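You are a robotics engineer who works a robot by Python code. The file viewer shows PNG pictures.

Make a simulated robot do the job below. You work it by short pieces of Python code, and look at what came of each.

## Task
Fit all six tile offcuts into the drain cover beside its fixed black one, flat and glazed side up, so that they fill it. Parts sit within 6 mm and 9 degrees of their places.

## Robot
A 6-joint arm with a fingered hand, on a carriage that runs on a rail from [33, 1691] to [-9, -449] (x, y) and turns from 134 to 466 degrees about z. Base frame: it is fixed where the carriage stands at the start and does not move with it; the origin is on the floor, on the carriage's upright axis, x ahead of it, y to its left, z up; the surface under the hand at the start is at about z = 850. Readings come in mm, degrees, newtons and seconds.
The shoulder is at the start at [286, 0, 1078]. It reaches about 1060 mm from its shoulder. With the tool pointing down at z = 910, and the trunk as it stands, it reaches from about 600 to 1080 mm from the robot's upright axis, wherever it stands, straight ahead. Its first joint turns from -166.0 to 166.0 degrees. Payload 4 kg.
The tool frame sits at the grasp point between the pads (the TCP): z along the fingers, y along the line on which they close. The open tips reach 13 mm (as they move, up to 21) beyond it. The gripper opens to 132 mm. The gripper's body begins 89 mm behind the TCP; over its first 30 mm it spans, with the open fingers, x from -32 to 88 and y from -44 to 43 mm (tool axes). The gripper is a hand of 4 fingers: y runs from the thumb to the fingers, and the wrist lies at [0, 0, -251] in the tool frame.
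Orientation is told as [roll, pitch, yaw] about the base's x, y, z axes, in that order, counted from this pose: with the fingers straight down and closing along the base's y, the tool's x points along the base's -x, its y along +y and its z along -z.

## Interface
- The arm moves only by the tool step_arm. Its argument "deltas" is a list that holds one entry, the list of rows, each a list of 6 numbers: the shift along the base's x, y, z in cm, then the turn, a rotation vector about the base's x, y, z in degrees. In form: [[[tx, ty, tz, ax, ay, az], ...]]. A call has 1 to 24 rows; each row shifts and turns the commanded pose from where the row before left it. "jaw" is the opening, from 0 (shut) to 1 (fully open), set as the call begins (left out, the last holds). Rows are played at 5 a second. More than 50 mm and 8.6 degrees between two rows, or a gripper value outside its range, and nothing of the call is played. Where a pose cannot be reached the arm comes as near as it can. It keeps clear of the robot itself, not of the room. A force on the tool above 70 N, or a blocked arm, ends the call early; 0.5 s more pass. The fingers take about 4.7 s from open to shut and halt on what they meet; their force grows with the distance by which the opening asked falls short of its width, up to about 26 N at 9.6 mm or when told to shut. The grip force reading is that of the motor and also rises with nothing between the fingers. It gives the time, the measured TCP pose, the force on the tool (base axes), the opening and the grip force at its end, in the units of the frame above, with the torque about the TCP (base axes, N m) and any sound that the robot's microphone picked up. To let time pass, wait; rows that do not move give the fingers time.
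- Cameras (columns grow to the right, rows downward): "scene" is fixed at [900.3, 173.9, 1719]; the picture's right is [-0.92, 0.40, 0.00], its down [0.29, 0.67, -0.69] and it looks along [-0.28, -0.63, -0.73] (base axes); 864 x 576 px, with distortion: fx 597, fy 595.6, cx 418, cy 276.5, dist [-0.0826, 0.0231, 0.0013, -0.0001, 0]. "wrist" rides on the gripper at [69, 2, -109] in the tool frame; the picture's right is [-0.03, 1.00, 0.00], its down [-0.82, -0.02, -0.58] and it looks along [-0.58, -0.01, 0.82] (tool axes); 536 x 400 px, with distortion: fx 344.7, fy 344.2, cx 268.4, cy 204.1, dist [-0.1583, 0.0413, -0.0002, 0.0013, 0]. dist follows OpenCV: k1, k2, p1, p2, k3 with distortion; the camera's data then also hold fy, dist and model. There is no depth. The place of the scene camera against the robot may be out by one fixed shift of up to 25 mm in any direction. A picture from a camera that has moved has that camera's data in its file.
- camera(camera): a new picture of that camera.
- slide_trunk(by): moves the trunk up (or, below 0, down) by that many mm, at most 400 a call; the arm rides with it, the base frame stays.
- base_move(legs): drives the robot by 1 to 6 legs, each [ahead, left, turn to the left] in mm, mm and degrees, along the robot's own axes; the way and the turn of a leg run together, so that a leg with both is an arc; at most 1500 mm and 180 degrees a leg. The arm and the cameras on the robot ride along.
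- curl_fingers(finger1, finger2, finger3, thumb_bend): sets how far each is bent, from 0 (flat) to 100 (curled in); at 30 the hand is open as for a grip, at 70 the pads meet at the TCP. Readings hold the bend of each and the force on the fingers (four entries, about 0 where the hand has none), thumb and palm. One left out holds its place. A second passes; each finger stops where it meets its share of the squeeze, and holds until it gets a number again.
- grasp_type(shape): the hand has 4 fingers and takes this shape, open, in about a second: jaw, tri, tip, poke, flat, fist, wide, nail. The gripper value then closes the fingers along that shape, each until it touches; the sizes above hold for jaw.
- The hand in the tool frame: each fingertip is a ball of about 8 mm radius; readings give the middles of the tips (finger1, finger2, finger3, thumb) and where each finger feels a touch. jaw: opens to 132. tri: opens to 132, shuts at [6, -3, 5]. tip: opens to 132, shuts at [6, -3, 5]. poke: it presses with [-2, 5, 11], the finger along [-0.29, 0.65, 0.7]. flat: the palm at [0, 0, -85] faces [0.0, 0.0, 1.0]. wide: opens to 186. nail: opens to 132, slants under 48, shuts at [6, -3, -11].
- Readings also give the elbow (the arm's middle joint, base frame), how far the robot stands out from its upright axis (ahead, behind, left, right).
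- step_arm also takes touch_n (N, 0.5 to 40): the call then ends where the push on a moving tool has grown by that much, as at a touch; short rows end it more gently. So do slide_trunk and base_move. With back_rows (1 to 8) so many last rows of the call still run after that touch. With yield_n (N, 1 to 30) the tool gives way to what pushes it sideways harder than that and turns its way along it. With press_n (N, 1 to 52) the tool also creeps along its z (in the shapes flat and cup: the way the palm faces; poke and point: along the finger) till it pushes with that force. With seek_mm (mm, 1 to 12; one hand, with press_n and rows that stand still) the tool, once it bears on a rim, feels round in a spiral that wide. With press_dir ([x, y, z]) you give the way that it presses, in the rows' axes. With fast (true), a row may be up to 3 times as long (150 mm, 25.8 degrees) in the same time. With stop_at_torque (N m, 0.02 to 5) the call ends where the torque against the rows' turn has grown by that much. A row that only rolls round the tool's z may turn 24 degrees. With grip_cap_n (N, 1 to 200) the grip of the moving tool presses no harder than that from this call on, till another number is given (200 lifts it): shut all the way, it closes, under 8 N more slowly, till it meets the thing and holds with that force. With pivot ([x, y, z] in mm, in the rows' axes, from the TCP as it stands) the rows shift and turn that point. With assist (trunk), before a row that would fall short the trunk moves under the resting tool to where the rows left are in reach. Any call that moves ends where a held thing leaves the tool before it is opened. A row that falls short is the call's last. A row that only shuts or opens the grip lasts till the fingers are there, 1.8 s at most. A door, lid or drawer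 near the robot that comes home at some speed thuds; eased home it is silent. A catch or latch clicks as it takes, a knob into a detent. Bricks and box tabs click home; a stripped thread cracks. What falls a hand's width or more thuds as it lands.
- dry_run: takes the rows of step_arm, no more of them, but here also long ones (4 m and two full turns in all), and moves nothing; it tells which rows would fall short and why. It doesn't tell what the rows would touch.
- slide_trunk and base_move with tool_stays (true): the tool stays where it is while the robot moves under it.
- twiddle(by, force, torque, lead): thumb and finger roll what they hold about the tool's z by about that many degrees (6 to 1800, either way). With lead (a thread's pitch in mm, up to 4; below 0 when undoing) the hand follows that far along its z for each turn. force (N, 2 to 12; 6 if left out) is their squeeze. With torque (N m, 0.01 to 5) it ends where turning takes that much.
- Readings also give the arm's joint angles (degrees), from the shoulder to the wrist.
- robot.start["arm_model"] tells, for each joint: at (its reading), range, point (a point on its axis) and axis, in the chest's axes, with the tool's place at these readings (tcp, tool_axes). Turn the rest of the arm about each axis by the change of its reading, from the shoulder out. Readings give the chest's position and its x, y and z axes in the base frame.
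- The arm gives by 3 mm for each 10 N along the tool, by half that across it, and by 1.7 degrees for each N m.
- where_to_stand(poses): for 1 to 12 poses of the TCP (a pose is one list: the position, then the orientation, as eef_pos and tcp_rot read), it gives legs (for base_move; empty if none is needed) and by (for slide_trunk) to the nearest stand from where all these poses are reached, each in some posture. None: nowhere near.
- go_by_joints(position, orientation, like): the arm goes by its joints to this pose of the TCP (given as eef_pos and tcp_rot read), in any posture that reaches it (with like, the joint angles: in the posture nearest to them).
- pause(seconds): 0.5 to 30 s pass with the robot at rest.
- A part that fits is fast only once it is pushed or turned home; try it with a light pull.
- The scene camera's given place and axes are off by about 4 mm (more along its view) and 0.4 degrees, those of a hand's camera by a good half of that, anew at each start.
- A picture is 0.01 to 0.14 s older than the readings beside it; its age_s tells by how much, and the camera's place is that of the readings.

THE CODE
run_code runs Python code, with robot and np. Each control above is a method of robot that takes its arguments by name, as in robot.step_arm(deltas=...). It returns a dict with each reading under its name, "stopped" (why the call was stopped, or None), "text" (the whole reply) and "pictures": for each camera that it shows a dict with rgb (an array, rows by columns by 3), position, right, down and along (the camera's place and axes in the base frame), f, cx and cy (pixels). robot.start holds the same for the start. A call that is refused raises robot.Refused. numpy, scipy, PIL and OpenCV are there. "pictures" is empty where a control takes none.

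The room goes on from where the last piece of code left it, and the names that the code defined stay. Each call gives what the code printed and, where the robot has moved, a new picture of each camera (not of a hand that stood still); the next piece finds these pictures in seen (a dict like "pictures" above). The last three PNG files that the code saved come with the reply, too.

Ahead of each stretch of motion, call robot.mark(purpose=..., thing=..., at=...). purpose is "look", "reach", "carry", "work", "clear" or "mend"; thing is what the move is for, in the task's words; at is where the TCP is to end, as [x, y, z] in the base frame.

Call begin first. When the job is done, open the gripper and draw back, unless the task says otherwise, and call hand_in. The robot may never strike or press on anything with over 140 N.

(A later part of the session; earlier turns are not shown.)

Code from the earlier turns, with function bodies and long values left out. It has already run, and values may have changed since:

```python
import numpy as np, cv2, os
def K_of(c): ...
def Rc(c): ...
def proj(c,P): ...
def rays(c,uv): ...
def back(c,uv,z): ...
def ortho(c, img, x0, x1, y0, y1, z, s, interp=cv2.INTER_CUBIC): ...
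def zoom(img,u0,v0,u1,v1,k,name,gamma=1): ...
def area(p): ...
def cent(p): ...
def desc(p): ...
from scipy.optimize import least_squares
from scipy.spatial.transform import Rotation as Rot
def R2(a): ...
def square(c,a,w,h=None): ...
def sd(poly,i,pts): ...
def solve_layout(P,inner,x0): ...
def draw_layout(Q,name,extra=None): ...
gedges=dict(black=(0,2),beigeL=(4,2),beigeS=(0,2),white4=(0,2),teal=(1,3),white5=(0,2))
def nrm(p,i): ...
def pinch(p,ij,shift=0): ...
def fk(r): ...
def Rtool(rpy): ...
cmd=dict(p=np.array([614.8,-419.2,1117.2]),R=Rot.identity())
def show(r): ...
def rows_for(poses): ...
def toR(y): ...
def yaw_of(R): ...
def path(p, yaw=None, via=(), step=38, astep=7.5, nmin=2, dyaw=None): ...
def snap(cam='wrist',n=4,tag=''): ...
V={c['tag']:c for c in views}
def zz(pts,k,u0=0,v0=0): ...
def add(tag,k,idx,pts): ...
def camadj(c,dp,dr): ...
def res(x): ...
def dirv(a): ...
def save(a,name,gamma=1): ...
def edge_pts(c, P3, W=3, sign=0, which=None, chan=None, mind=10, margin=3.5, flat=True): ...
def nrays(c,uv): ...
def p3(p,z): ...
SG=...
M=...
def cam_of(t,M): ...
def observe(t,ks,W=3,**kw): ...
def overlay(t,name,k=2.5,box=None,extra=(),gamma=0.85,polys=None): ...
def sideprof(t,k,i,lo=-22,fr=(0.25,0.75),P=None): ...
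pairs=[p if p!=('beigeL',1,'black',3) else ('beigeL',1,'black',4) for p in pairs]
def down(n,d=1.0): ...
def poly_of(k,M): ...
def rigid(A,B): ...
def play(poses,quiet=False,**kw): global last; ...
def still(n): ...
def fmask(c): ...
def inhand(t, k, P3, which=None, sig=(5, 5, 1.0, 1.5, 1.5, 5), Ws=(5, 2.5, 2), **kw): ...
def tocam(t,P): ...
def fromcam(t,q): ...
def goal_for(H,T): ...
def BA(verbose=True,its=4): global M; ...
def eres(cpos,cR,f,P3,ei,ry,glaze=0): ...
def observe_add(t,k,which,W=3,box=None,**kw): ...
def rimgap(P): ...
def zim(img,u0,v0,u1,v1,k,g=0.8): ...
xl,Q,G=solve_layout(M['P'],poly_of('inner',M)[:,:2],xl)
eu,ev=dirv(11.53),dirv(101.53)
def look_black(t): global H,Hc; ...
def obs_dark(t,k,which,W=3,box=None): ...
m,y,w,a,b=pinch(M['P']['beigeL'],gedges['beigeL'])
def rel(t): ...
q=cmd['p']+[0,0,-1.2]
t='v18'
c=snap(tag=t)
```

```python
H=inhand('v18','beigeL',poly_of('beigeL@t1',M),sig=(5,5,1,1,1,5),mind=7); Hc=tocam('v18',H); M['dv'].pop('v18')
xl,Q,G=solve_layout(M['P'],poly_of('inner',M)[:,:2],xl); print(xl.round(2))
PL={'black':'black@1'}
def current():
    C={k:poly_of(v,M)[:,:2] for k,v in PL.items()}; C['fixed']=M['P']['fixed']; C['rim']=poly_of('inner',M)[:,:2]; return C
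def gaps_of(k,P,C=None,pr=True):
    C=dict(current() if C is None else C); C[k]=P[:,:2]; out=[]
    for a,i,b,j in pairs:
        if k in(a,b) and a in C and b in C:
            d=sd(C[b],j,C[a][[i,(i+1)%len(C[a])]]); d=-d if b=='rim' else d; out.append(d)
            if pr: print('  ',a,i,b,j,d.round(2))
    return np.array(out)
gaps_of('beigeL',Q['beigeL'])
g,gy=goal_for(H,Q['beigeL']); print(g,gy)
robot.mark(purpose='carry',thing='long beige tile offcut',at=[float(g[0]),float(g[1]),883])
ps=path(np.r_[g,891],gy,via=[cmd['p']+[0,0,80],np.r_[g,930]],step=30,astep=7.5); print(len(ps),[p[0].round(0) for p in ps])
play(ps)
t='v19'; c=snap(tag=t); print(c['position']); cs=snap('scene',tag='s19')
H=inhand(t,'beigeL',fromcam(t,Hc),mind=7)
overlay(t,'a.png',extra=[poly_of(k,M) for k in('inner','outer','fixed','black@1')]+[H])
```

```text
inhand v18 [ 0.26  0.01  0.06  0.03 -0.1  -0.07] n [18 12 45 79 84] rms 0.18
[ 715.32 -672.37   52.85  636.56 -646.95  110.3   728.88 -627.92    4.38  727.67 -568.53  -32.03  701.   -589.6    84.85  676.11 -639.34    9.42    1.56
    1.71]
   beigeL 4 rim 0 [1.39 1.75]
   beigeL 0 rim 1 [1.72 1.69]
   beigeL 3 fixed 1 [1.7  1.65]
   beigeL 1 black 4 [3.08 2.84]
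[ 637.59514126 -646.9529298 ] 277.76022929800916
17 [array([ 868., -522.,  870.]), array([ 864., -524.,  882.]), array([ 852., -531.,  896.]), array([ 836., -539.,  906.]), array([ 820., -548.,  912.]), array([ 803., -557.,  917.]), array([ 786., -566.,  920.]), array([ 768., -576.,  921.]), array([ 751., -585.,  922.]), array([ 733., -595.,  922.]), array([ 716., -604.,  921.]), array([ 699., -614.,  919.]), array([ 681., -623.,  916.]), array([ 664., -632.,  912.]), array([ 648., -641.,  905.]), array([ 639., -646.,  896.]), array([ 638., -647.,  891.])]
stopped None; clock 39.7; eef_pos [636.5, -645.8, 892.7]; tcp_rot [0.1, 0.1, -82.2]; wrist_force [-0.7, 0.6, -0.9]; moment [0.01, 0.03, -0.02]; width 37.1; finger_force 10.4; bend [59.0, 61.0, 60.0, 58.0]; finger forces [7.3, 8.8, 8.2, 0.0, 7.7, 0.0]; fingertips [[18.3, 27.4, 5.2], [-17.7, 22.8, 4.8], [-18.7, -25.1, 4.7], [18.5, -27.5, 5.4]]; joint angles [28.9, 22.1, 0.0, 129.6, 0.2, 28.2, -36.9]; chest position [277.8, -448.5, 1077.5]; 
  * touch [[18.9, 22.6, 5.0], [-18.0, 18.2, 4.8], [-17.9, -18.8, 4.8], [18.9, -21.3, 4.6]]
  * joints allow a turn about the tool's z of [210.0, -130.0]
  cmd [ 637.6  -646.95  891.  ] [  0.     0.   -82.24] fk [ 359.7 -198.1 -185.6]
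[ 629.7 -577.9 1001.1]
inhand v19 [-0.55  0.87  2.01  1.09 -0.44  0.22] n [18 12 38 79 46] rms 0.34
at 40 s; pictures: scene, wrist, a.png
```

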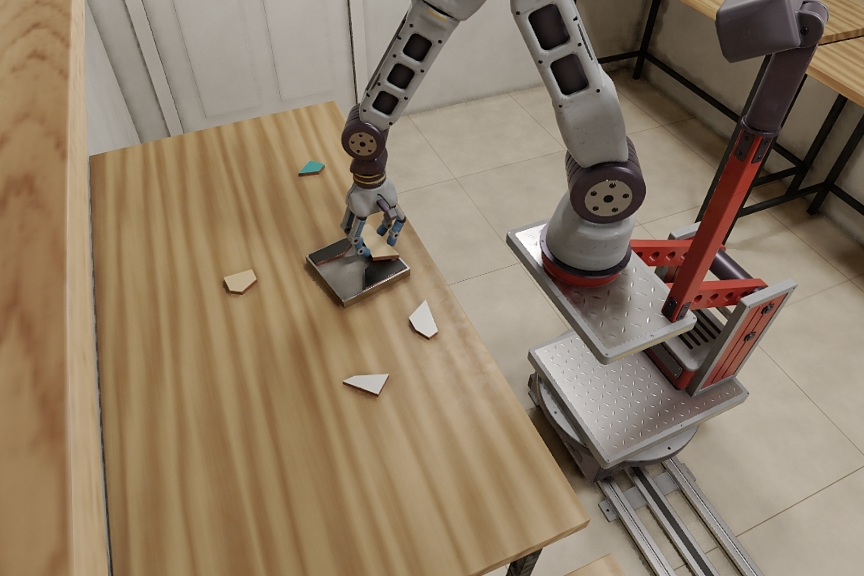

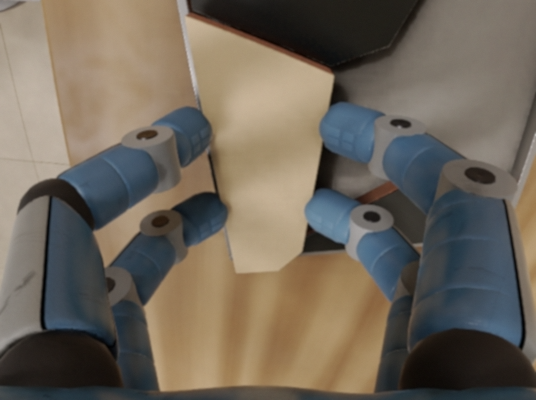

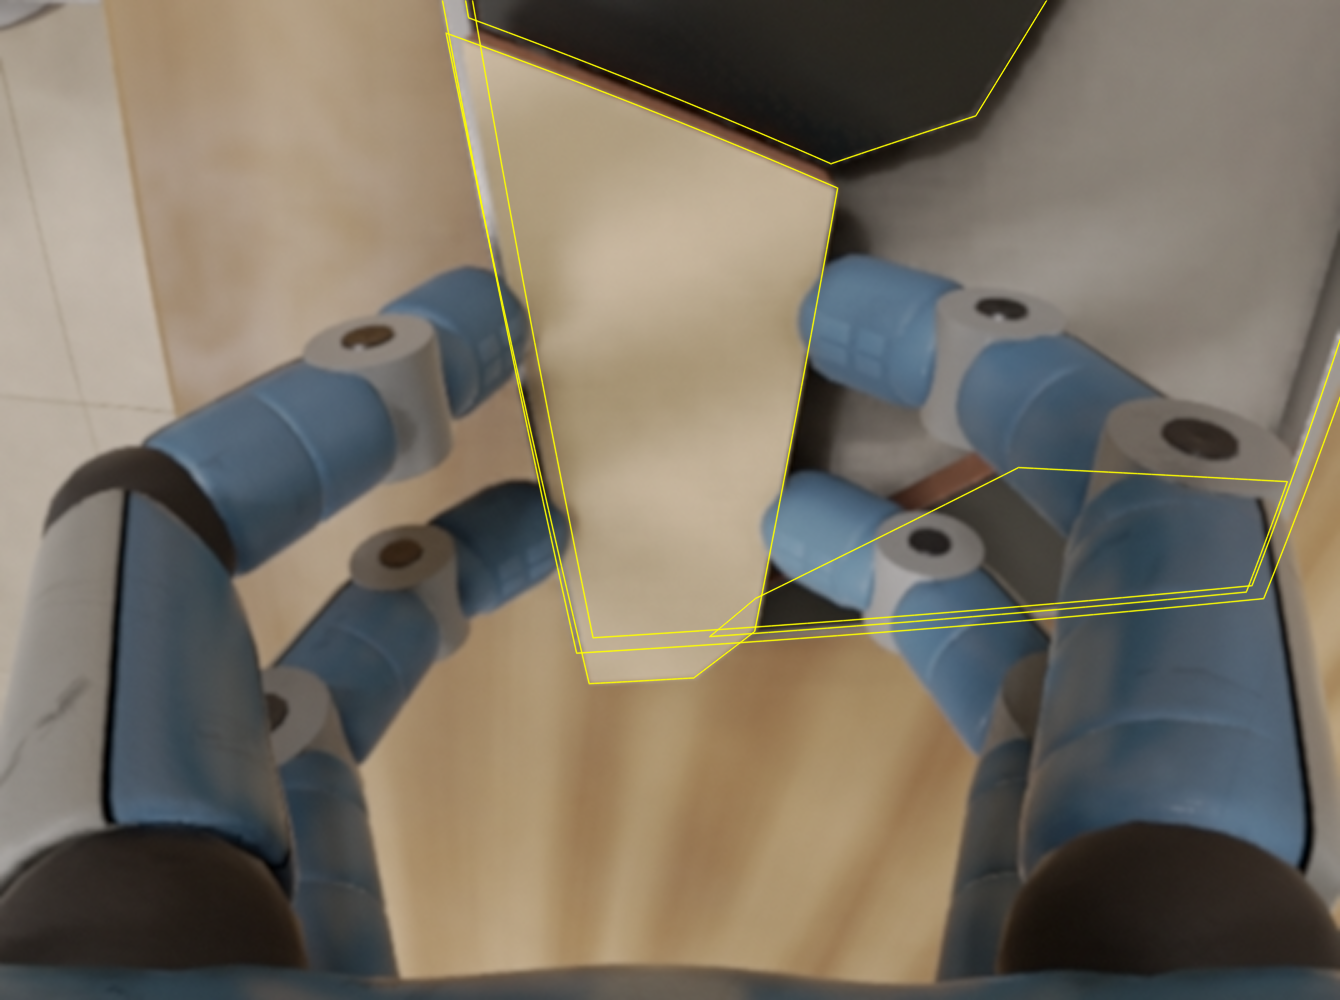

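```python
t='v19'
def obs19(t,W):
    observe_add(t,'outer',[0],W=W,box=(160,0,200,90)); observe_add(t,'inner',[2],W=W,box=(505,130,536,175),mind=8,margin=2)
    observe_add(t,'black@1',[3],W=W,box=(362,180,398,203),chan=(2,-1,-1),mind=6); observe_add(t,'black@1',[0],W=W,box=(308,240,345,262))
    observe_add(t,'fixed',[2,3],W=W,box=(340,0,430,75),sign=-1,chan=(.33,.33,.33),mind=4)
obs19(t,3); BA(False); obs19(t,2); BA()
def inhand(t,k,P3,specs=None,sig=(5,5,1.0,1.5,1.5,5),Ws=(4,2,2),**kw):
    fmask(V[t]); c=cam_of(t,M); c0=P3.mean(0); x=np.zeros(6)
    f=lambda x:(P3-c0)@Rot.from_rotvec(np.radians(x[3:])).as_matrix().T+c0+x[:3]
    for W in Ws:
        e=np.vstack([edge_pts(c,f(x),W=W,**{**SG[k],**kw,**sp}) for sp in (specs or [{}])]); ei=e[:,0].astype(int); ry=nrays(c,e[:,1:3]); w=np.sqrt(np.minimum(1,6/np.bincount(ei)[ei]))/0.25
        s=least_squares(lambda x:np.r_[eres(c['position'],Rc(c),c['f'],f(x),ei,ry)*w,x/np.array(sig)],x,loss='soft_l1'); x=s.x
    print('inhand',t,x.round(2),'n',np.bincount(ei),'rms',np.sqrt(np.mean((s.fun[:-6]/w)**2)).round(2))
    return f(x)
SPL=[dict(which=[0,1,2,3]),dict(which=[4],chan=(1,0,-1))]
H=inhand(t,'beigeL',fromcam(t,Hc),specs=SPL,Ws=(2,2),mind=7)
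print(H.round(1)); gaps_of('beigeL',H); print(rel(t)); print(rimgap(poly_of('black@1',M)).round(2))
overlay(t,'a.png',4,(150,0,536,290),extra=[H],gamma=0.65); save(zim(V[t]['rgb'],170,0,440,100,5,0.5),'b.png')
```

```text
z [858.84 868.98 870.8 ] +- [0.74 0.75 0.75]
cov [ 683.66 -623.21   11.56  142.57  151.01] +- [0.25 0.27 0.1  0.23 0.24]
sc [  4.18   6.22 -18.05   0.01  -0.11  -0.06] +- [2.02 1.36 2.37 0.08 0.09 0.09]
mount [ 1.27  1.78  1.   -0.11 -0.12 -0.01] +- [0.34 0.53 0.69 0.06 0.08 0.08]
{('v9', 'outer'): 0.67}
v19 [-0.01  0.58  0.64 -0.09 -0.07  0.06]
inhand v19 [ 0.09 -0.12 -0.36 -0.64  0.13  0.02] n [18 12 38 78 84] rms 0.12
[[ 629.1 -703.6  886.1]
 [ 648.9 -699.5  886. ]
 [ 658.4 -686.   885.9]
 [ 656.3 -606.3  885.5]
 [ 606.  -592.4  885.7]]
   beigeL 4 rim 0 [1.41 1.76]
   beigeL 0 rim 1 [3.5  3.47]
   beigeL 3 fixed 1 [0.06 0.01]
   beigeL 1 black 4 [4.2  3.93]
[-68.    2.8 110.9]
[[ 24.34 139.92 139.82  83.51  34.1 ]
 [ -0.07   0.22  28.64  36.48   9.51]
 [118.23   2.64   2.74  59.06 108.47]
 [142.64 142.35 113.93 106.08 133.06]]
at 40 s; pictures: a.png, b.png
```

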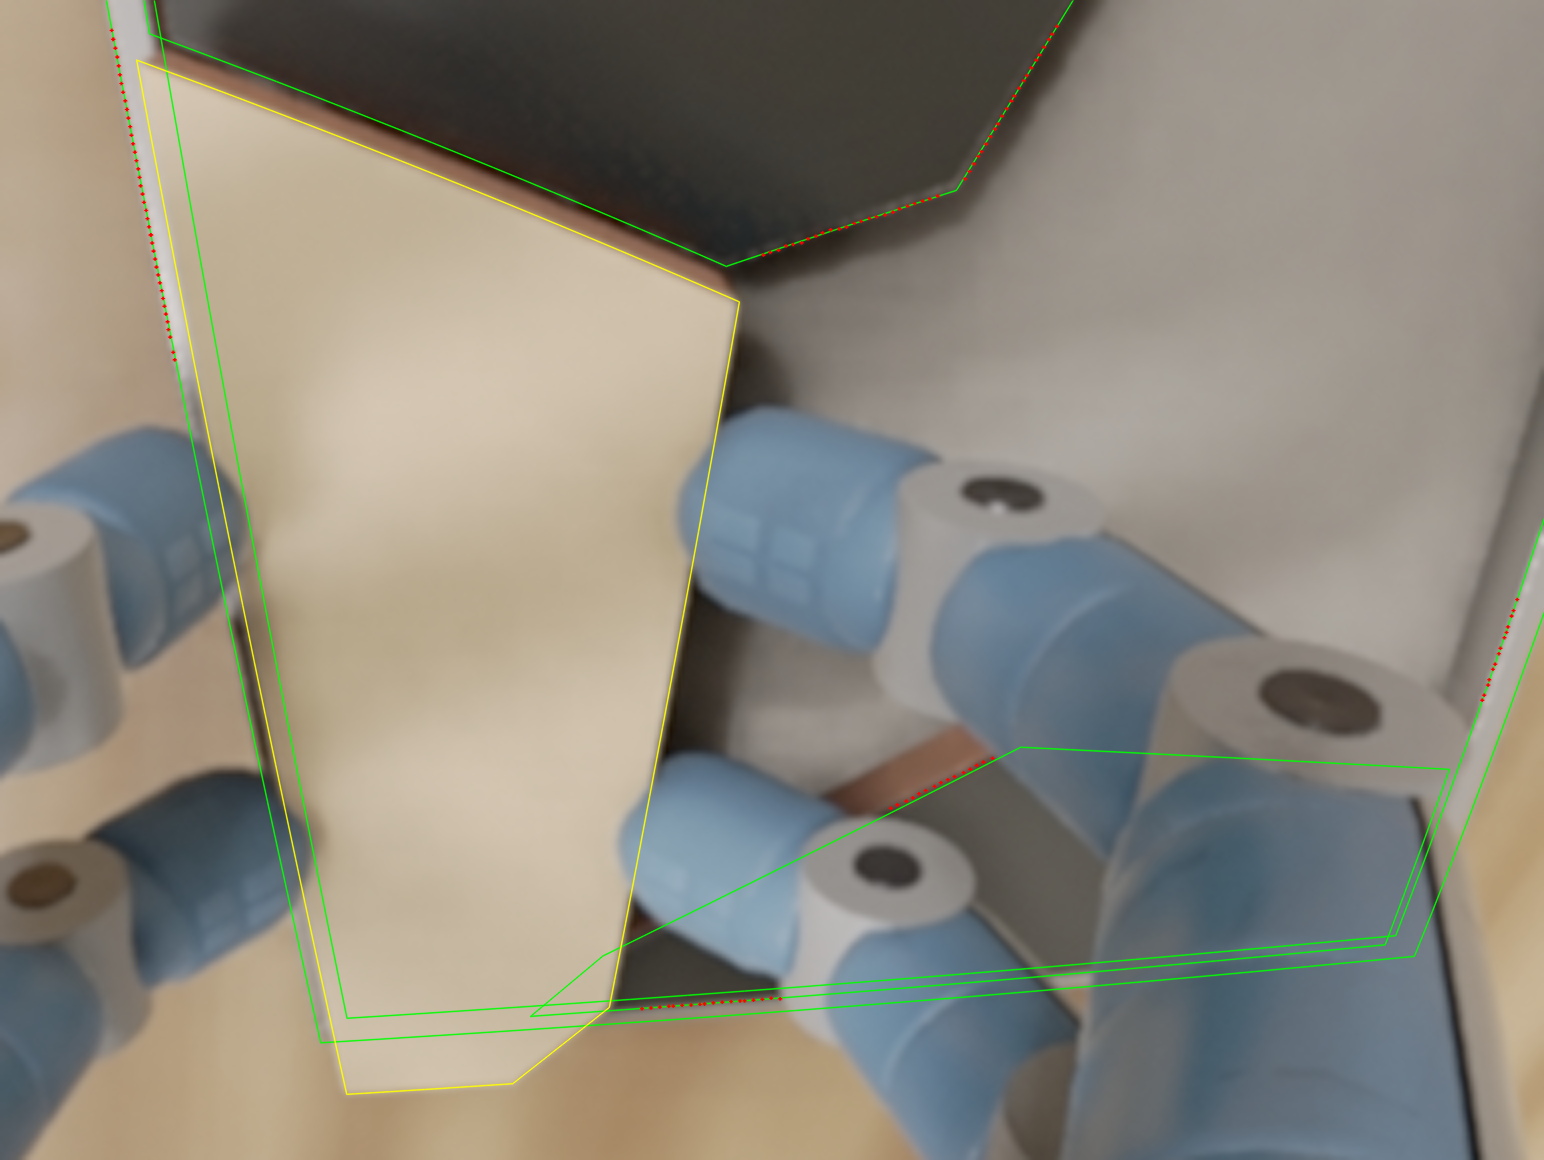

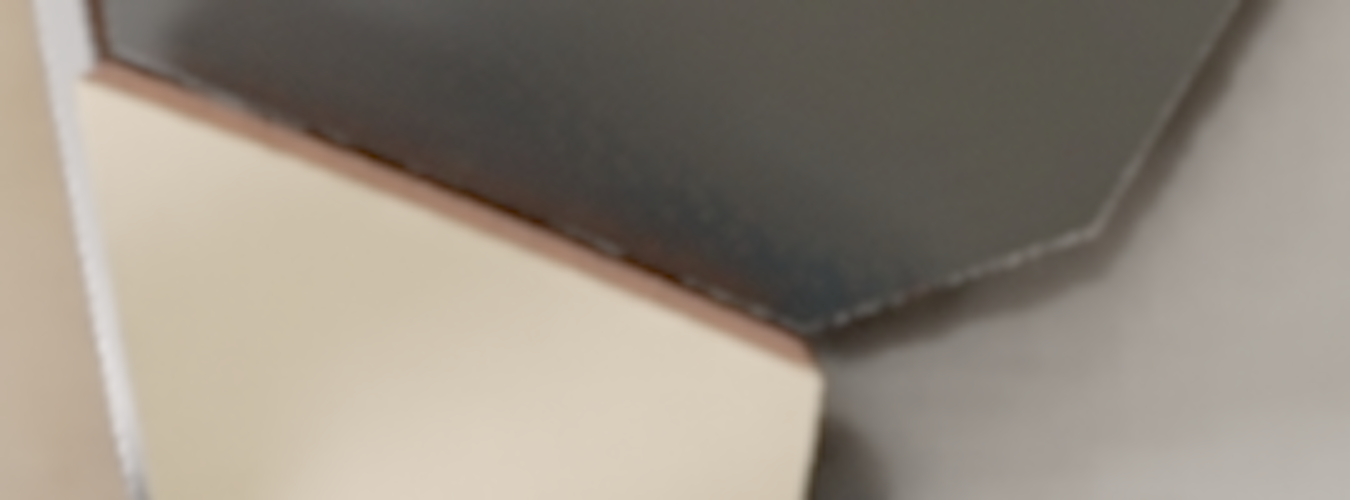

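```python
Hc=tocam('v19',H)
q=cmd['p']+np.r_[-1.6*ev-0.3*eu,-4.5]
play([(cmd['p']*0.4+0.6*q,cmd['R']),(q,cmd['R'])])
t='v20'; c=snap(tag=t); print(c['position'])
def obs19(t,W):
    observe_add(t,'outer',[0],W=W,box=(160,0,200,90)); observe_add(t,'inner',[2],W=W,box=(505,130,536,185),mind=8,margin=2)
    observe_add(t,'black@1',[3],W=W,box=(362,180,398,203),chan=(2,-1,-1),mind=6); observe_add(t,'black@1',[0],W=W,box=(308,240,345,268))
    observe_add(t,'fixed',[2,3],W=W,box=(340,0,440,75),sign=-1,chan=(.33,.33,.33),mind=4)
obs19(t,3); BA(False); obs19(t,2); BA()
H=inhand(t,'beigeL',fromcam(t,Hc),specs=SPL,Ws=(2,2),mind=7)
print(H.round(1)); gaps_of('beigeL',H); print(rel(t))
overlay(t,'a.png',3,(150,0,536,290),extra=[H],gamma=0.65); save(zim(V[t]['rgb'],170,0,440,100,5,0.5),'b.png')
```

```text
stopped None; clock 40.5; eef_pos [637.5, -647.6, 887.9]; tcp_rot [0.1, 0.2, -82.3]; wrist_force [0.2, 0.2, -0.8]; moment [-0.01, -0.01, -0.01]; width 37.1; finger_force 10.6; bend [59.0, 61.0, 60.0, 58.0]; finger forces [7.3, 8.9, 8.1, 0.0, 7.7, 0.0]; fingertips [[18.3, 27.4, 5.2], [-17.7, 22.8, 4.8], [-18.7, -25.1, 4.7], [18.5, -27.5, 5.4]]; joint angles [29.1, 22.7, 0.0, 129.6, 0.2, 27.7, -37.0]; chest position [277.8, -448.5, 1077.5]; 
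  * touch [[18.9, 21.5, 5.4], [-17.5, 17.6, 5.2], [-18.0, -19.9, 5.1], [18.7, -20.9, 5.6]]
  * joints allow a turn about the tool's z of [210.0, -130.0]
  cmd [ 637.62 -648.58  886.5 ] [  0.     0.   -82.24] fk [ 359.2 -199.4 -189.9]
[ 629.7 -579.3  997.8]
z [858.84 868.99 870.78] +- [0.74 0.75 0.75]
cov [ 683.68 -623.23   11.58  142.56  151.01] +- [0.24 0.26 0.1  0.23 0.24]
sc [  4.2    6.16 -18.16   0.    -0.11  -0.06] +- [2.02 1.35 2.36 0.08 0.09 0.09]
mount [ 1.25  1.78  1.05 -0.11 -0.13 -0.02] +- [0.33 0.53 0.68 0.06 0.08 0.08]
{('v9', 'outer'): 0.68}
v20 [-0.4   0.07 -0.26 -0.07  0.03 -0.01]
inhand v20 [0.01 0.   0.02 0.02 0.09 0.01] n [18 12 38 78 85] rms 0.14
[[ 628.3 -705.4  881.8]
 [ 648.1 -701.4  881.6]
 [ 657.6 -687.8  881.5]
 [ 655.6 -608.1  881.2]
 [ 605.4 -594.1  881.6]]
   beigeL 4 rim 0 [0.45 0.57]
   beigeL 0 rim 1 [1.92 1.84]
   beigeL 3 fixed 1 [2.   1.85]
   beigeL 1 black 4 [3.83 3.52]
[-67.7   2.3 111.2]
at 41 s; pictures: scene, wrist, a.png, b.png
```

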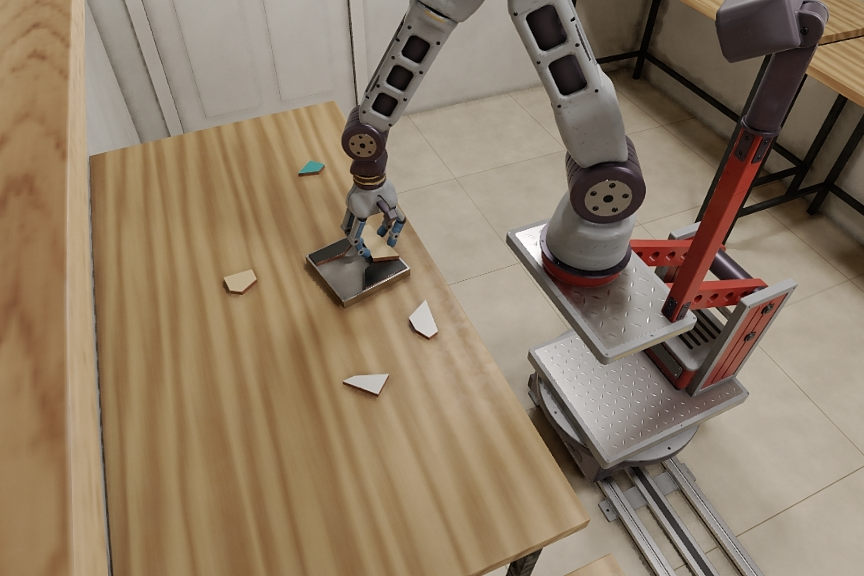

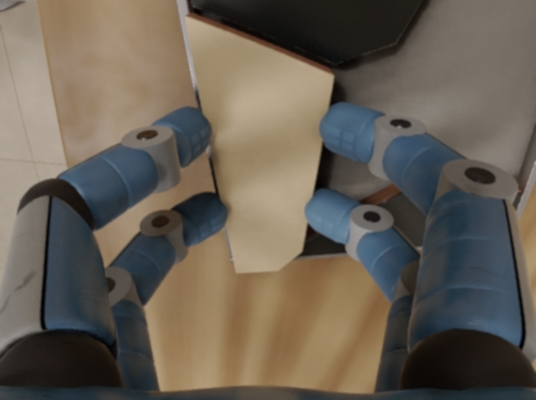

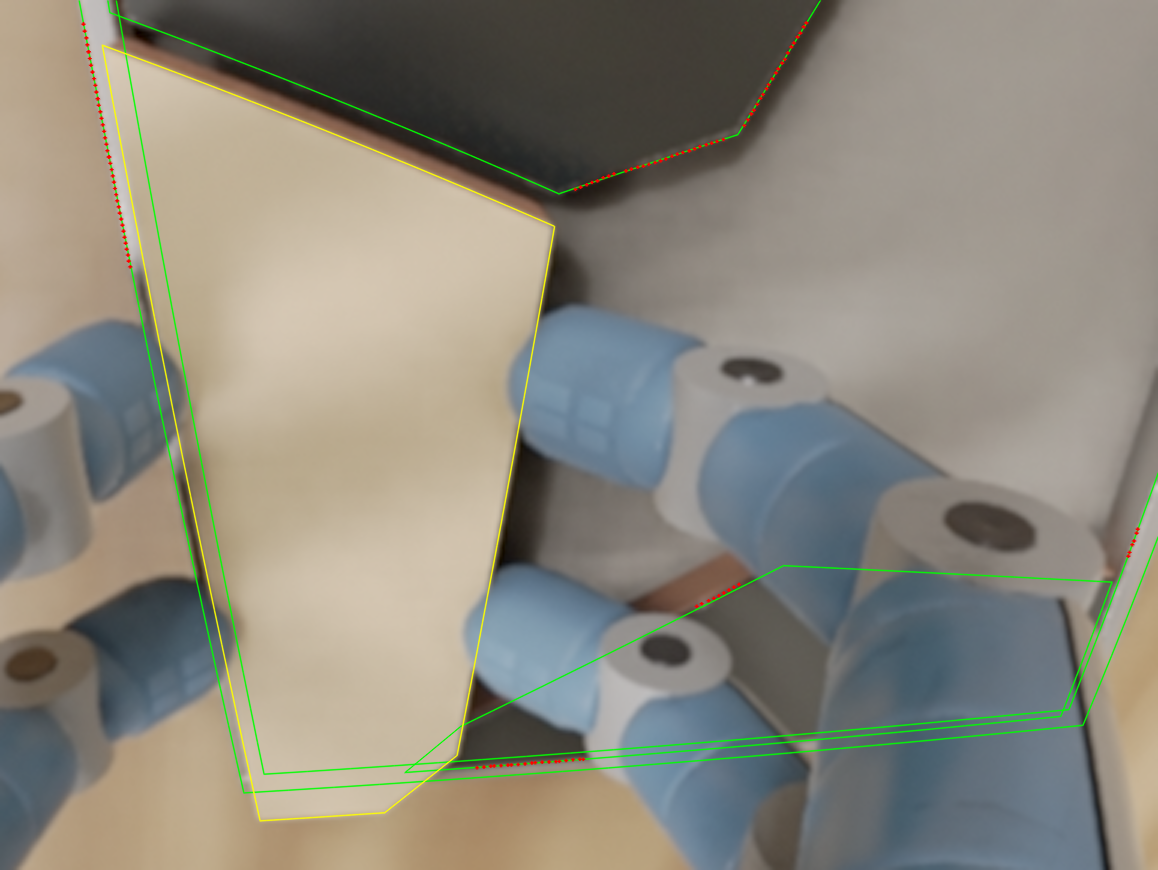

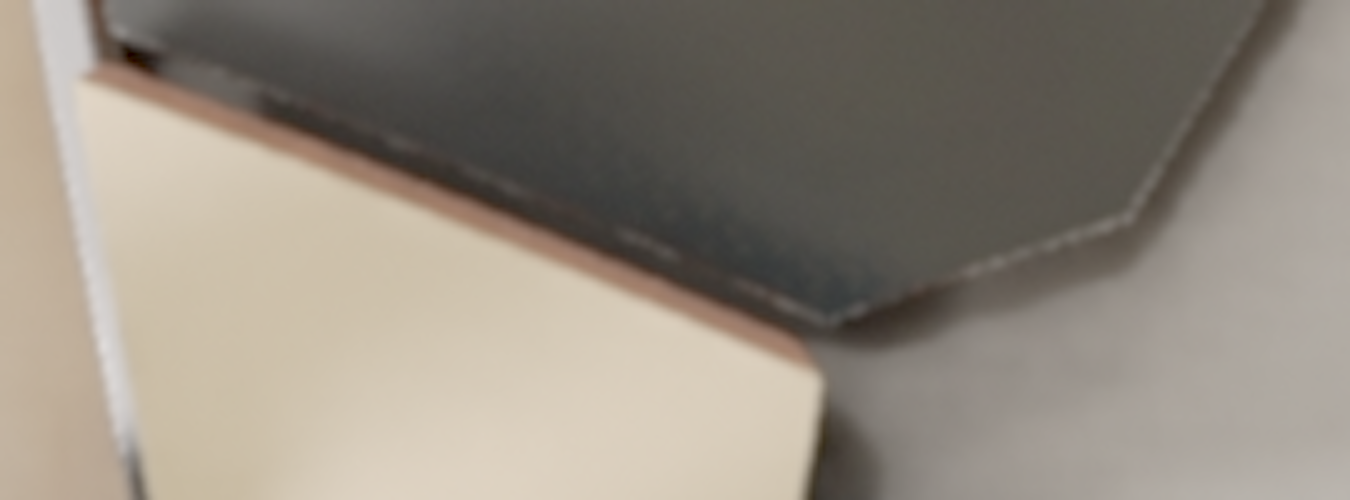

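```python
q=cmd['p']+np.r_[0.8*eu,0]
play([(q-[0,0,d],cmd['R']) for d in(1.2,2.6,3.8,4.6,5.2)],touch_n=3.5)
t='v21'; c=snap(tag=t); print(c['position'])
obs19(t,3); BA(False); obs19(t,2); BA()
H=inhand(t,'beigeL',fromcam(t,Hc),specs=SPL,Ws=(2,2),mind=7)
print(H.round(1)); gaps_of('beigeL',H); print(rel(t))
overlay(t,'a.png',3,(150,0,536,290),extra=[H],gamma=0.65)
```

```text
stopped stopped in row 5: the force on the tool changed by as much as was asked; the commanded pose now lies on the row's line, as far along as the tool got; clock 42.0; eef_pos [638.9, -648.1, 883.7]; tcp_rot [0.0, 0.1, -82.3]; wrist_force [-0.1, -0.4, -0.1]; moment [-0.01, -0.01, 0.0]; width 37.1; finger_force 10.5; bend [59.0, 61.0, 60.0, 58.0]; finger forces [7.3, 9.2, 9.4, 0.0, 7.7, 0.1]; fingertips [[18.3, 27.4, 5.2], [-17.7, 22.8, 4.8], [-18.7, -25.1, 4.7], [18.5, -27.5, 5.4]]; joint angles [28.9, 23.2, 0.0, 129.6, 0.1, 27.1, -36.7]; chest position [277.8, -448.5, 1077.5]; 
  * touch [[19.0, 21.7, 5.4], [-17.2, 18.1, 4.8], [-18.6, -19.4, 6.0], [19.2, -20.8, 5.7]]
  * joints allow a turn about the tool's z of [210.0, -130.0]
  * stopped in row 5 the force on the tool changed by as much as was asked; the commanded pose now lies on the row's line, as far along as the tool got
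  cmd [ 638.4  -648.42  883.6 ] [  0.     0.   -82.24] fk [ 360.6 -198.8 -193.5]
[ 629.5 -578.1  993.1]
none v21 inner [2]
none v21 black@1 [3]
none v21 inner [2]
z [858.84 868.98 870.77] +- [0.74 0.75 0.75]
cov [ 683.65 -623.18   11.57  142.56  151.01] +- [0.23 0.25 0.1  0.23 0.24]
sc [  4.16   6.23 -18.15   0.    -0.11  -0.06] +- [2.02 1.35 2.34 0.08 0.09 0.09]
mount [ 1.31  1.79  1.02 -0.11 -0.13 -0.02] +- [0.32 0.53 0.68 0.06 0.08 0.08]
{('v9', 'outer'): 0.67}
v21 [ 0.55 -0.24  0.4   0.02 -0.04 -0.01]
inhand v21 [-0.17  0.22  0.62  0.35 -0.42  0.02] n [18 12 38 79 84] rms 0.19
[[ 629.2 -704.3  878.1]
 [ 649.  -700.4  878.2]
 [ 658.5 -686.8  878.2]
 [ 656.4 -607.1  878.3]
 [ 606.2 -593.1  878.2]]
   beigeL 4 rim 0 [1.46 1.68]
   beigeL 0 rim 1 [2.69 2.63]
   beigeL 3 fixed 1 [0.81 0.7 ]
   beigeL 1 black 4 [3.62 3.32]
[-68.5   2.4 110.1]
at 42 s; pictures: scene, wrist, a.png
```

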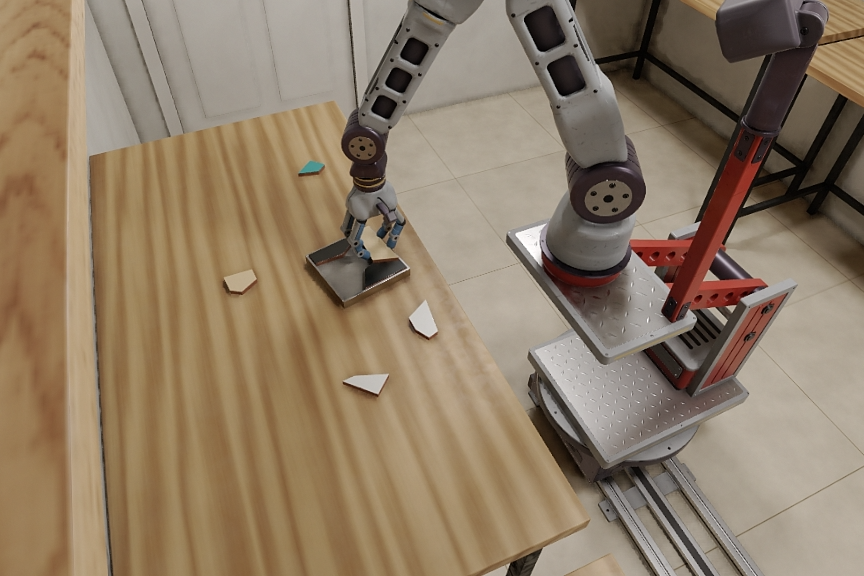

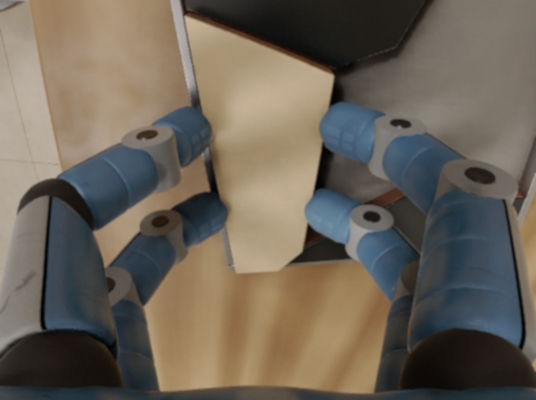

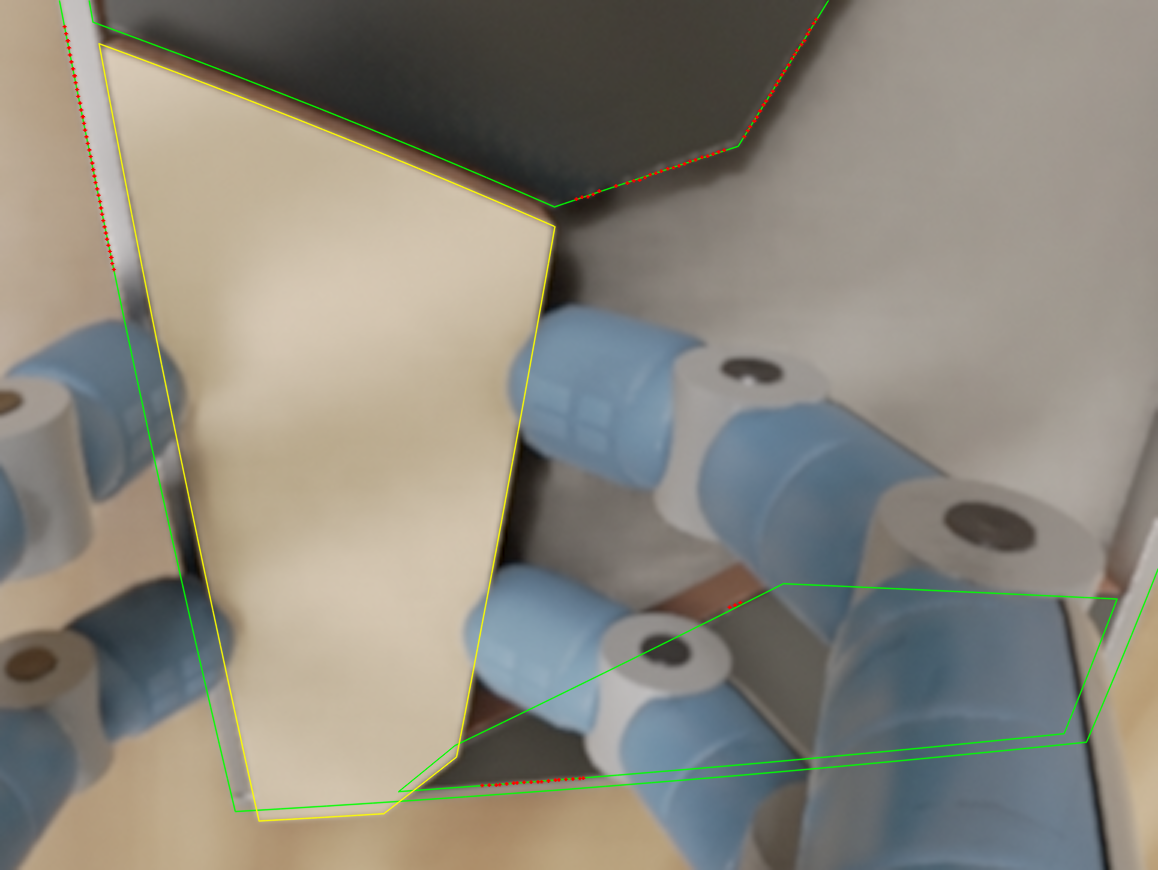

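```python
robot.mark(purpose='clear',thing='long beige tile offcut',at=[float(v) for v in cmd['p']])
play(still(1),jaw=52/132)
t='v22'; c=snap(tag=t)
obs19(t,3); BA(False)
p=M['P']['beigeL']; ang,tt=rigid(p-cent(p),H[:,:2]); M['placed']['beigeL@1']=np.r_[tt,ang]
H2=inhand(t,'beigeL',poly_of('beigeL@1',M),specs=SPL,sig=(5,5,3,3,3,5),mind=7); print(H2.round(1)); gaps_of('beigeL',H2)
overlay(t,'a.png',extra=[H2,poly_of('inner',M)])
```

```text
stopped None; clock 43.3; eef_pos [638.8, -648.2, 883.7]; tcp_rot [0.1, 0.2, -82.3]; wrist_force [-0.1, 0.7, 0.7]; moment [0.02, 0.01, 0.0]; width 52.0; finger_force 0.1; bend [55.0, 55.0, 55.0, 54.0]; finger forces [0.0, 0.1, 0.1, 0.0, 0.0, 0.0]; fingertips [[17.6, 34.8, 4.7], [-18.2, 34.2, 4.9], [-17.5, -32.6, 4.8], [17.7, -33.9, 4.6]]; joint angles [29.0, 23.2, 0.0, 129.6, 0.2, 27.1, -36.9]; chest position [277.8, -448.5, 1077.5]; 
  * mean force [0.49, 0.04, 0.13]
  * joints allow a turn about the tool's z of [210.0, -130.0]
  cmd [ 638.4  -648.42  883.6 ] [  0.     0.   -82.24] fk [ 360.4 -199.3 -193.5]
none v22 inner [2]
none v22 black@1 [3]
inhand v22 [ 0.58 -0.98  0.55 -0.2   0.49  0.2 ] n [ 17  12  84  74 124] rms 0.15
[[ 630.  -705.4  871.6]
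 [ 649.7 -701.3  871.4]
 [ 659.2 -687.7  871.2]
 [ 656.8 -608.   871. ]
 [ 606.6 -594.2  871.4]]
   beigeL 4 rim 0 [1.61 2.22]
   beigeL 0 rim 1 [1.48 1.5 ]
   beigeL 3 fixed 1 [1.6  1.68]
   beigeL 1 black 4 [2.43 2.2 ]
at 43 s; pictures: scene, wrist, a.png
```

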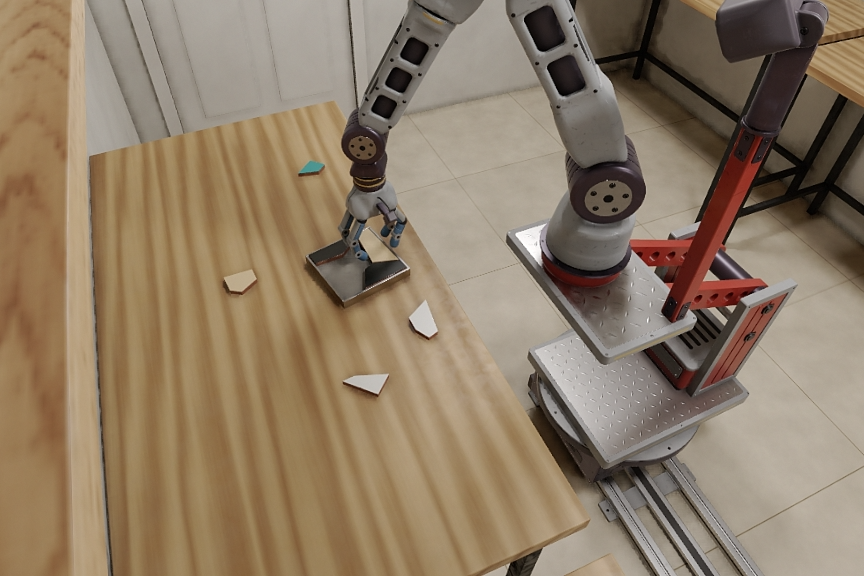

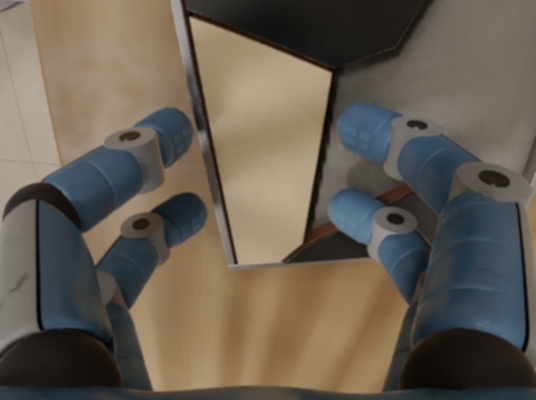

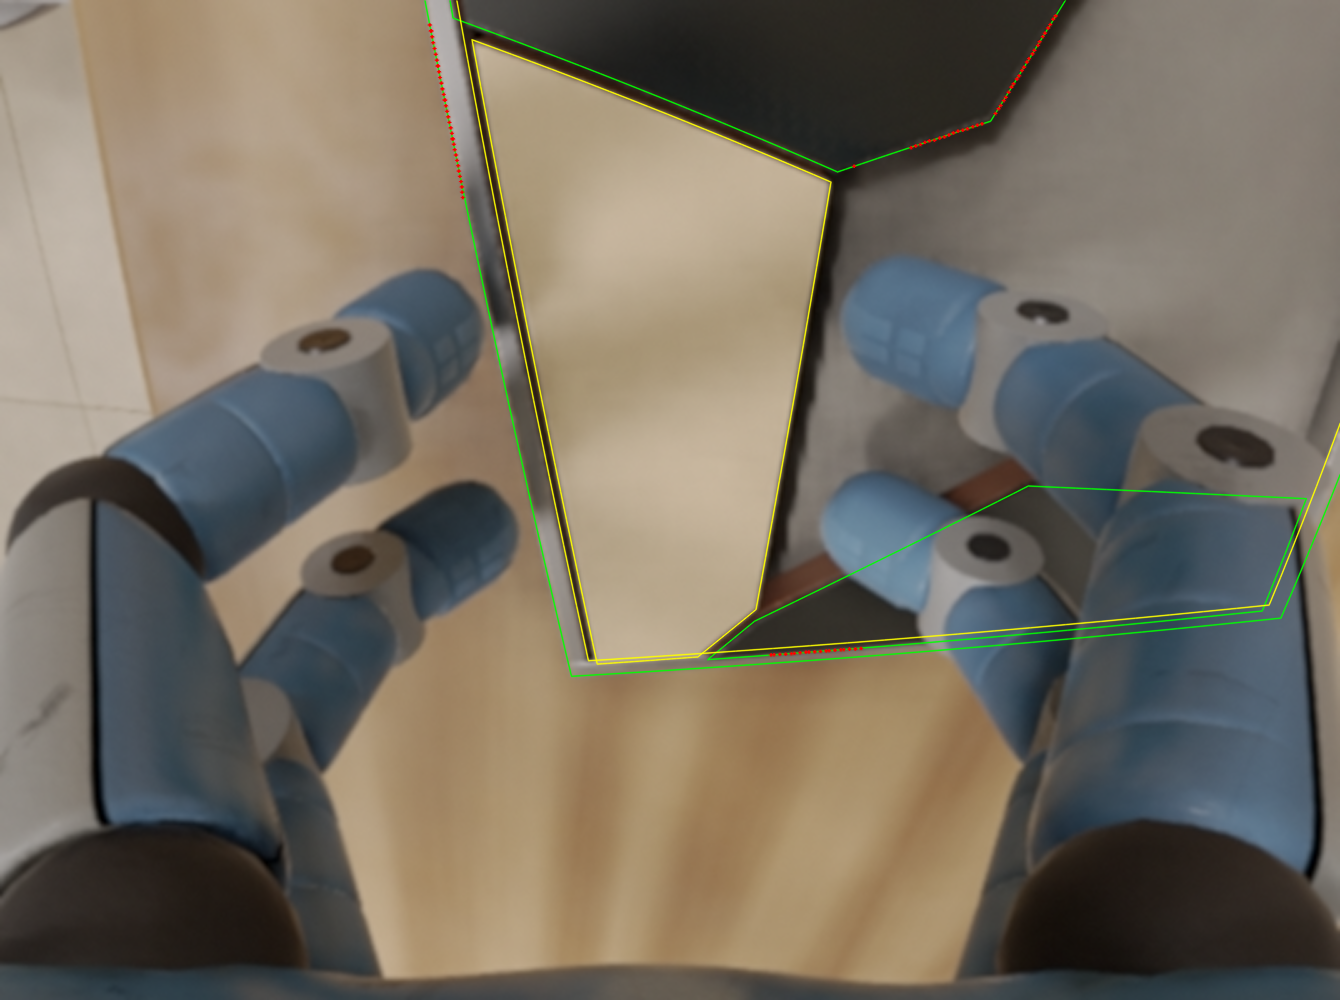

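```python
PL['beigeL']='beigeL@1'; observe('v22',['beigeL@1'],W=4,mind=20)
observe_add('v22','black@1',[3],W=2,box=(305,228,330,250),chan=(2,-1,-1),mind=6); observe_add('v22','inner',[0],W=2,box=(170,0,240,262),mind=40); observe_add('v22','outer',[1],W=2,box=(232,255,360,275),mind=5)
tgt=np.array([676,-548,945.])
robot.mark(purpose='clear',thing='long beige tile offcut',at=[float(v) for v in tgt])
play(path(tgt,-66,via=[cmd['p']+[0,0,50]],step=30),jaw=0.75)
robot.mark(purpose='reach',thing='small white tile offcut',at=[758,-360,900])
last=robot.grasp_type(shape='tip'); show(last)
t='v23'; c=snap(tag=t); cs=snap('scene',tag='s23')
overlay(t,'a.png',extra=[poly_of(k,M) for k in('inner','outer','fixed','black@1','beigeL@1')])
```

```text
stopped None; clock 45.2; eef_pos [675.2, -547.3, 945.3]; tcp_rot [-0.1, -0.2, -65.7]; wrist_force [0.4, -0.1, 0.2]; moment [0.02, -0.02, -0.02]; width 97.5; finger_force 0.0; bend [40.0, 40.0, 40.0, 40.0]; finger forces [0.0, 0.0, 0.0, 0.1, 0.0, 0.0]; fingertips [[18.7, 56.7, 5.0], [-18.5, 57.2, 5.7], [-18.5, -56.7, 5.6], [18.1, -58.0, 5.2]]; joint angles [13.8, 15.9, 0.0, 127.8, -0.4, 36.3, -37.8]; chest position [277.8, -448.5, 1077.5]; 
  * joints allow a turn about the tool's z of [210.0, -130.0]
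  cmd [ 676. -548.  945.] [  0.   0. -66.] fk [ 397.5  -98.7 -133.8]
stopped None; clock 46.1; eef_pos [675.2, -547.7, 945.2]; tcp_rot [0.0, -0.2, -65.7]; wrist_force [0.7, -0.2, -0.3]; moment [0.01, -0.01, -0.01]; width 128.8; finger_force 0.1; bend [30.0, 30.0, 30.0, 31.0]; finger forces [0.0, 0.0, 0.0, 0.0, 0.0, 0.0]; fingertips [[18.1, 75.2, 5.4], [-17.9, 74.5, 5.2], [-18.1, -73.7, 5.0], [18.1, -74.1, 5.3]]; joint angles [13.9, 15.9, 0.0, 127.8, -0.2, 36.2, -38.0]; chest position [277.8, -448.5, 1077.5]; 
  cmd [ 676. -548.  945.] [  0.   0. -66.] fk [ 397.9  -99.  -133.8]
at 46 s; pictures: scene, wrist, a.png
```

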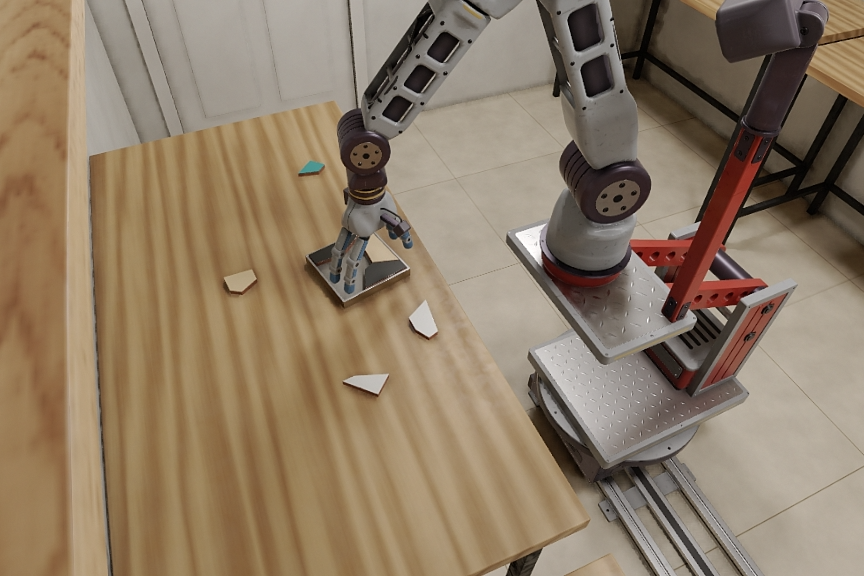

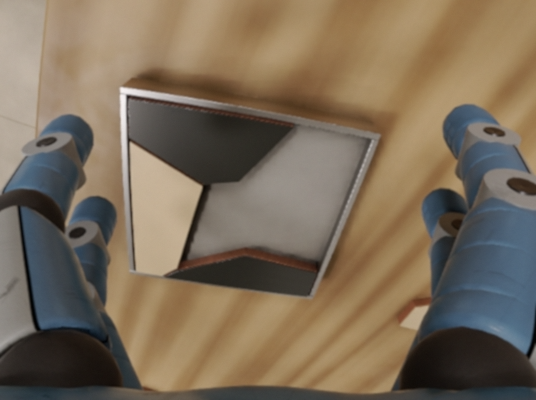

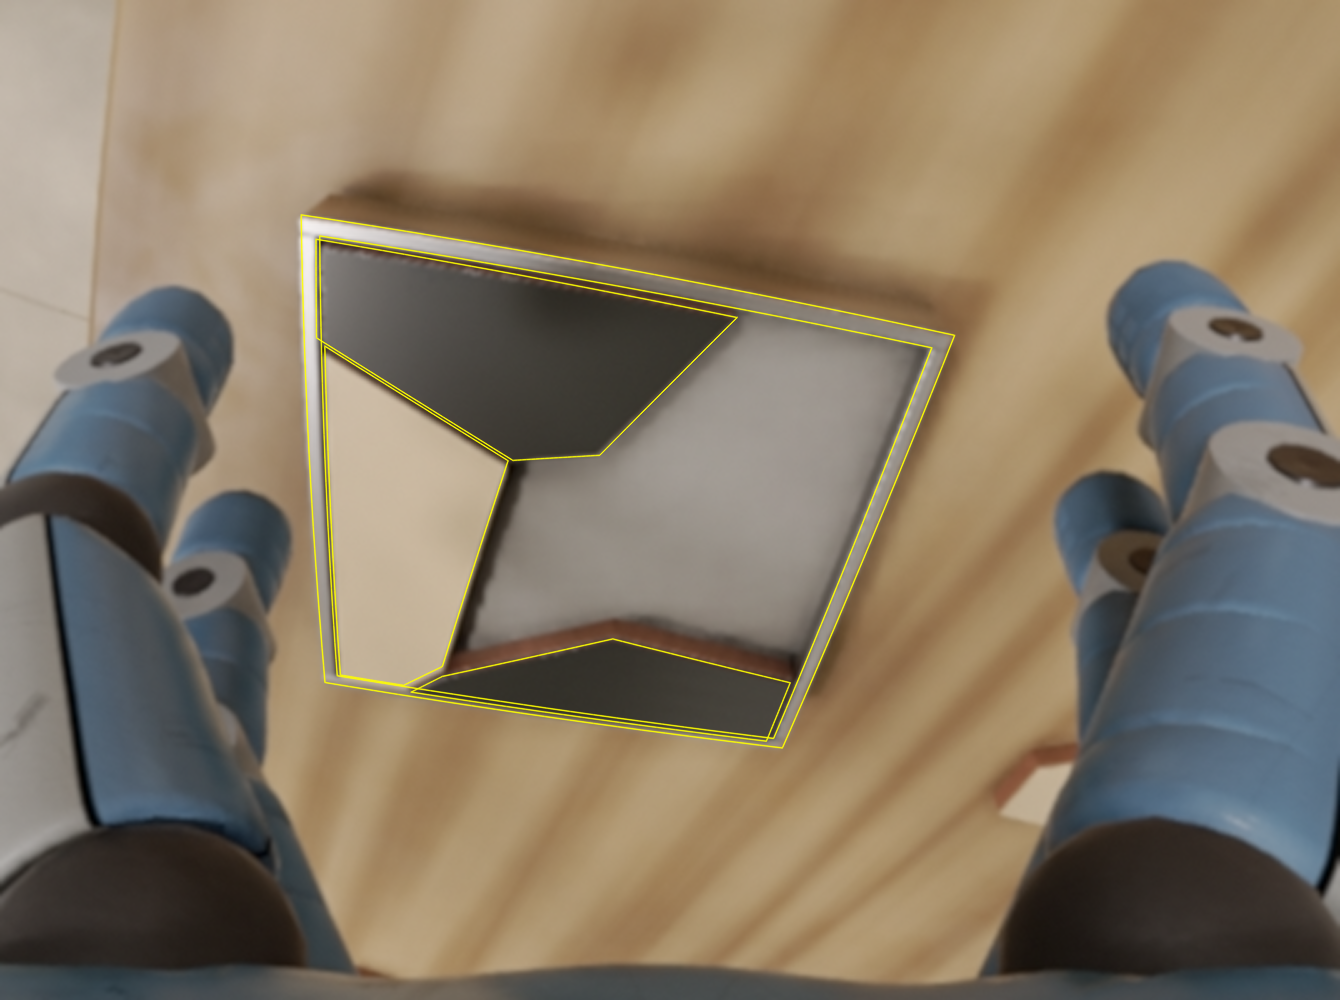

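```python
t='v23'
for W in(3,2):
    observe(t,['beigeL@1',('outer',[0,2,3]),('inner',[0,2]),('black@1',[0])],W=min(W,2.5)); observe_add(t,'black@1',[2,3],W=W,chan=(2,-1,-1),mind=6); observe_add(t,'fixed',[2,3],W=W,mind=20); observe_add(t,'inner',[3],W=2,box=(130,85,290,135))
    BA(W==2)
overlay(t,'b.png',4,(100,70,440,340)); gaps_of('beigeL',poly_of('beigeL@1',M)); gaps_of('black',poly_of('black@1',M))
m,y,w,a,b=pinch(M['P']['white4'],gedges['white4']); print(m,y,w)
pre=np.r_[m+6*dirv(y),900]
robot.mark(purpose='reach',thing='small white tile offcut',at=[float(v) for v in pre])
ps=path(pre,y,via=[np.r_[pre[:2],945]],step=18); print(len(ps))
play(ps,jaw=48/132)
t='v24'; c=snap(tag=t); cs=snap('scene',tag='s24')
overlay(t,'a.png',extra=[poly_of(k,M) for k in('white4','beigeS')])
```

```text
z [858.83 869.01 870.88] +- [0.74 0.74 0.75]
cov [ 683.58 -623.13   11.57  142.63  150.88] +- [0.23 0.24 0.09 0.21 0.23]
sc [  3.86   6.37 -17.79   0.01  -0.12  -0.05] +- [2.   1.32 2.3  0.08 0.09 0.09]
mount [ 1.32  1.82  1.   -0.1  -0.12  0.  ] +- [0.31 0.51 0.68 0.05 0.07 0.08]
{('v9', 'outer'): 0.46, ('v22', 'inner'): 0.73}
v23 [ 0.35 -0.47 -0.34  0.11 -0.07 -0.1 ]
   beigeL 4 rim 0 [1.77 2.31]
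   beigeL 0 rim 1 [1.08 1.21]
   beigeL 3 fixed 1 [1.71 1.8 ]
   beigeL 1 black 4 [2.05 1.85]
   black 0 rim 1 [0.14 0.28]
   black 1 rim 2 [2.65 2.73]
   beigeL 1 black 4 [2.05 1.85]
[ 759.42713292 -358.46206848] -33.28633612813786 31.313990304279386
15
stopped None; clock 49.4; eef_pos [764.3, -360.9, 900.8]; tcp_rot [-0.1, 0.0, -33.3]; wrist_force [0.4, -0.1, 0.5]; moment [-0.01, 0.0, -0.02]; width 47.5; finger_force 0.0; bend [56.0, 56.0, 56.0, 56.0]; finger forces [0.0, 0.0, 0.0, 0.0, 0.0, 0.0]; fingertips [[17.7, 31.5, 5.6], [-17.8, 31.6, 4.3], [-17.6, -32.4, 4.7], [18.3, -31.9, 4.3]]; joint angles [-10.2, 28.8, 0.0, 114.9, -0.2, 36.4, -46.3]; chest position [277.7, -448.5, 1077.6]; 
  * joints allow a turn about the tool's z of [220.0, -120.0]
  cmd [ 764.44 -361.76  900.  ] [  0.     0.   -33.29] fk [ 486.1   86.9 -178.3]
at 49 s; pictures: scene, wrist, b.png, a.png
```

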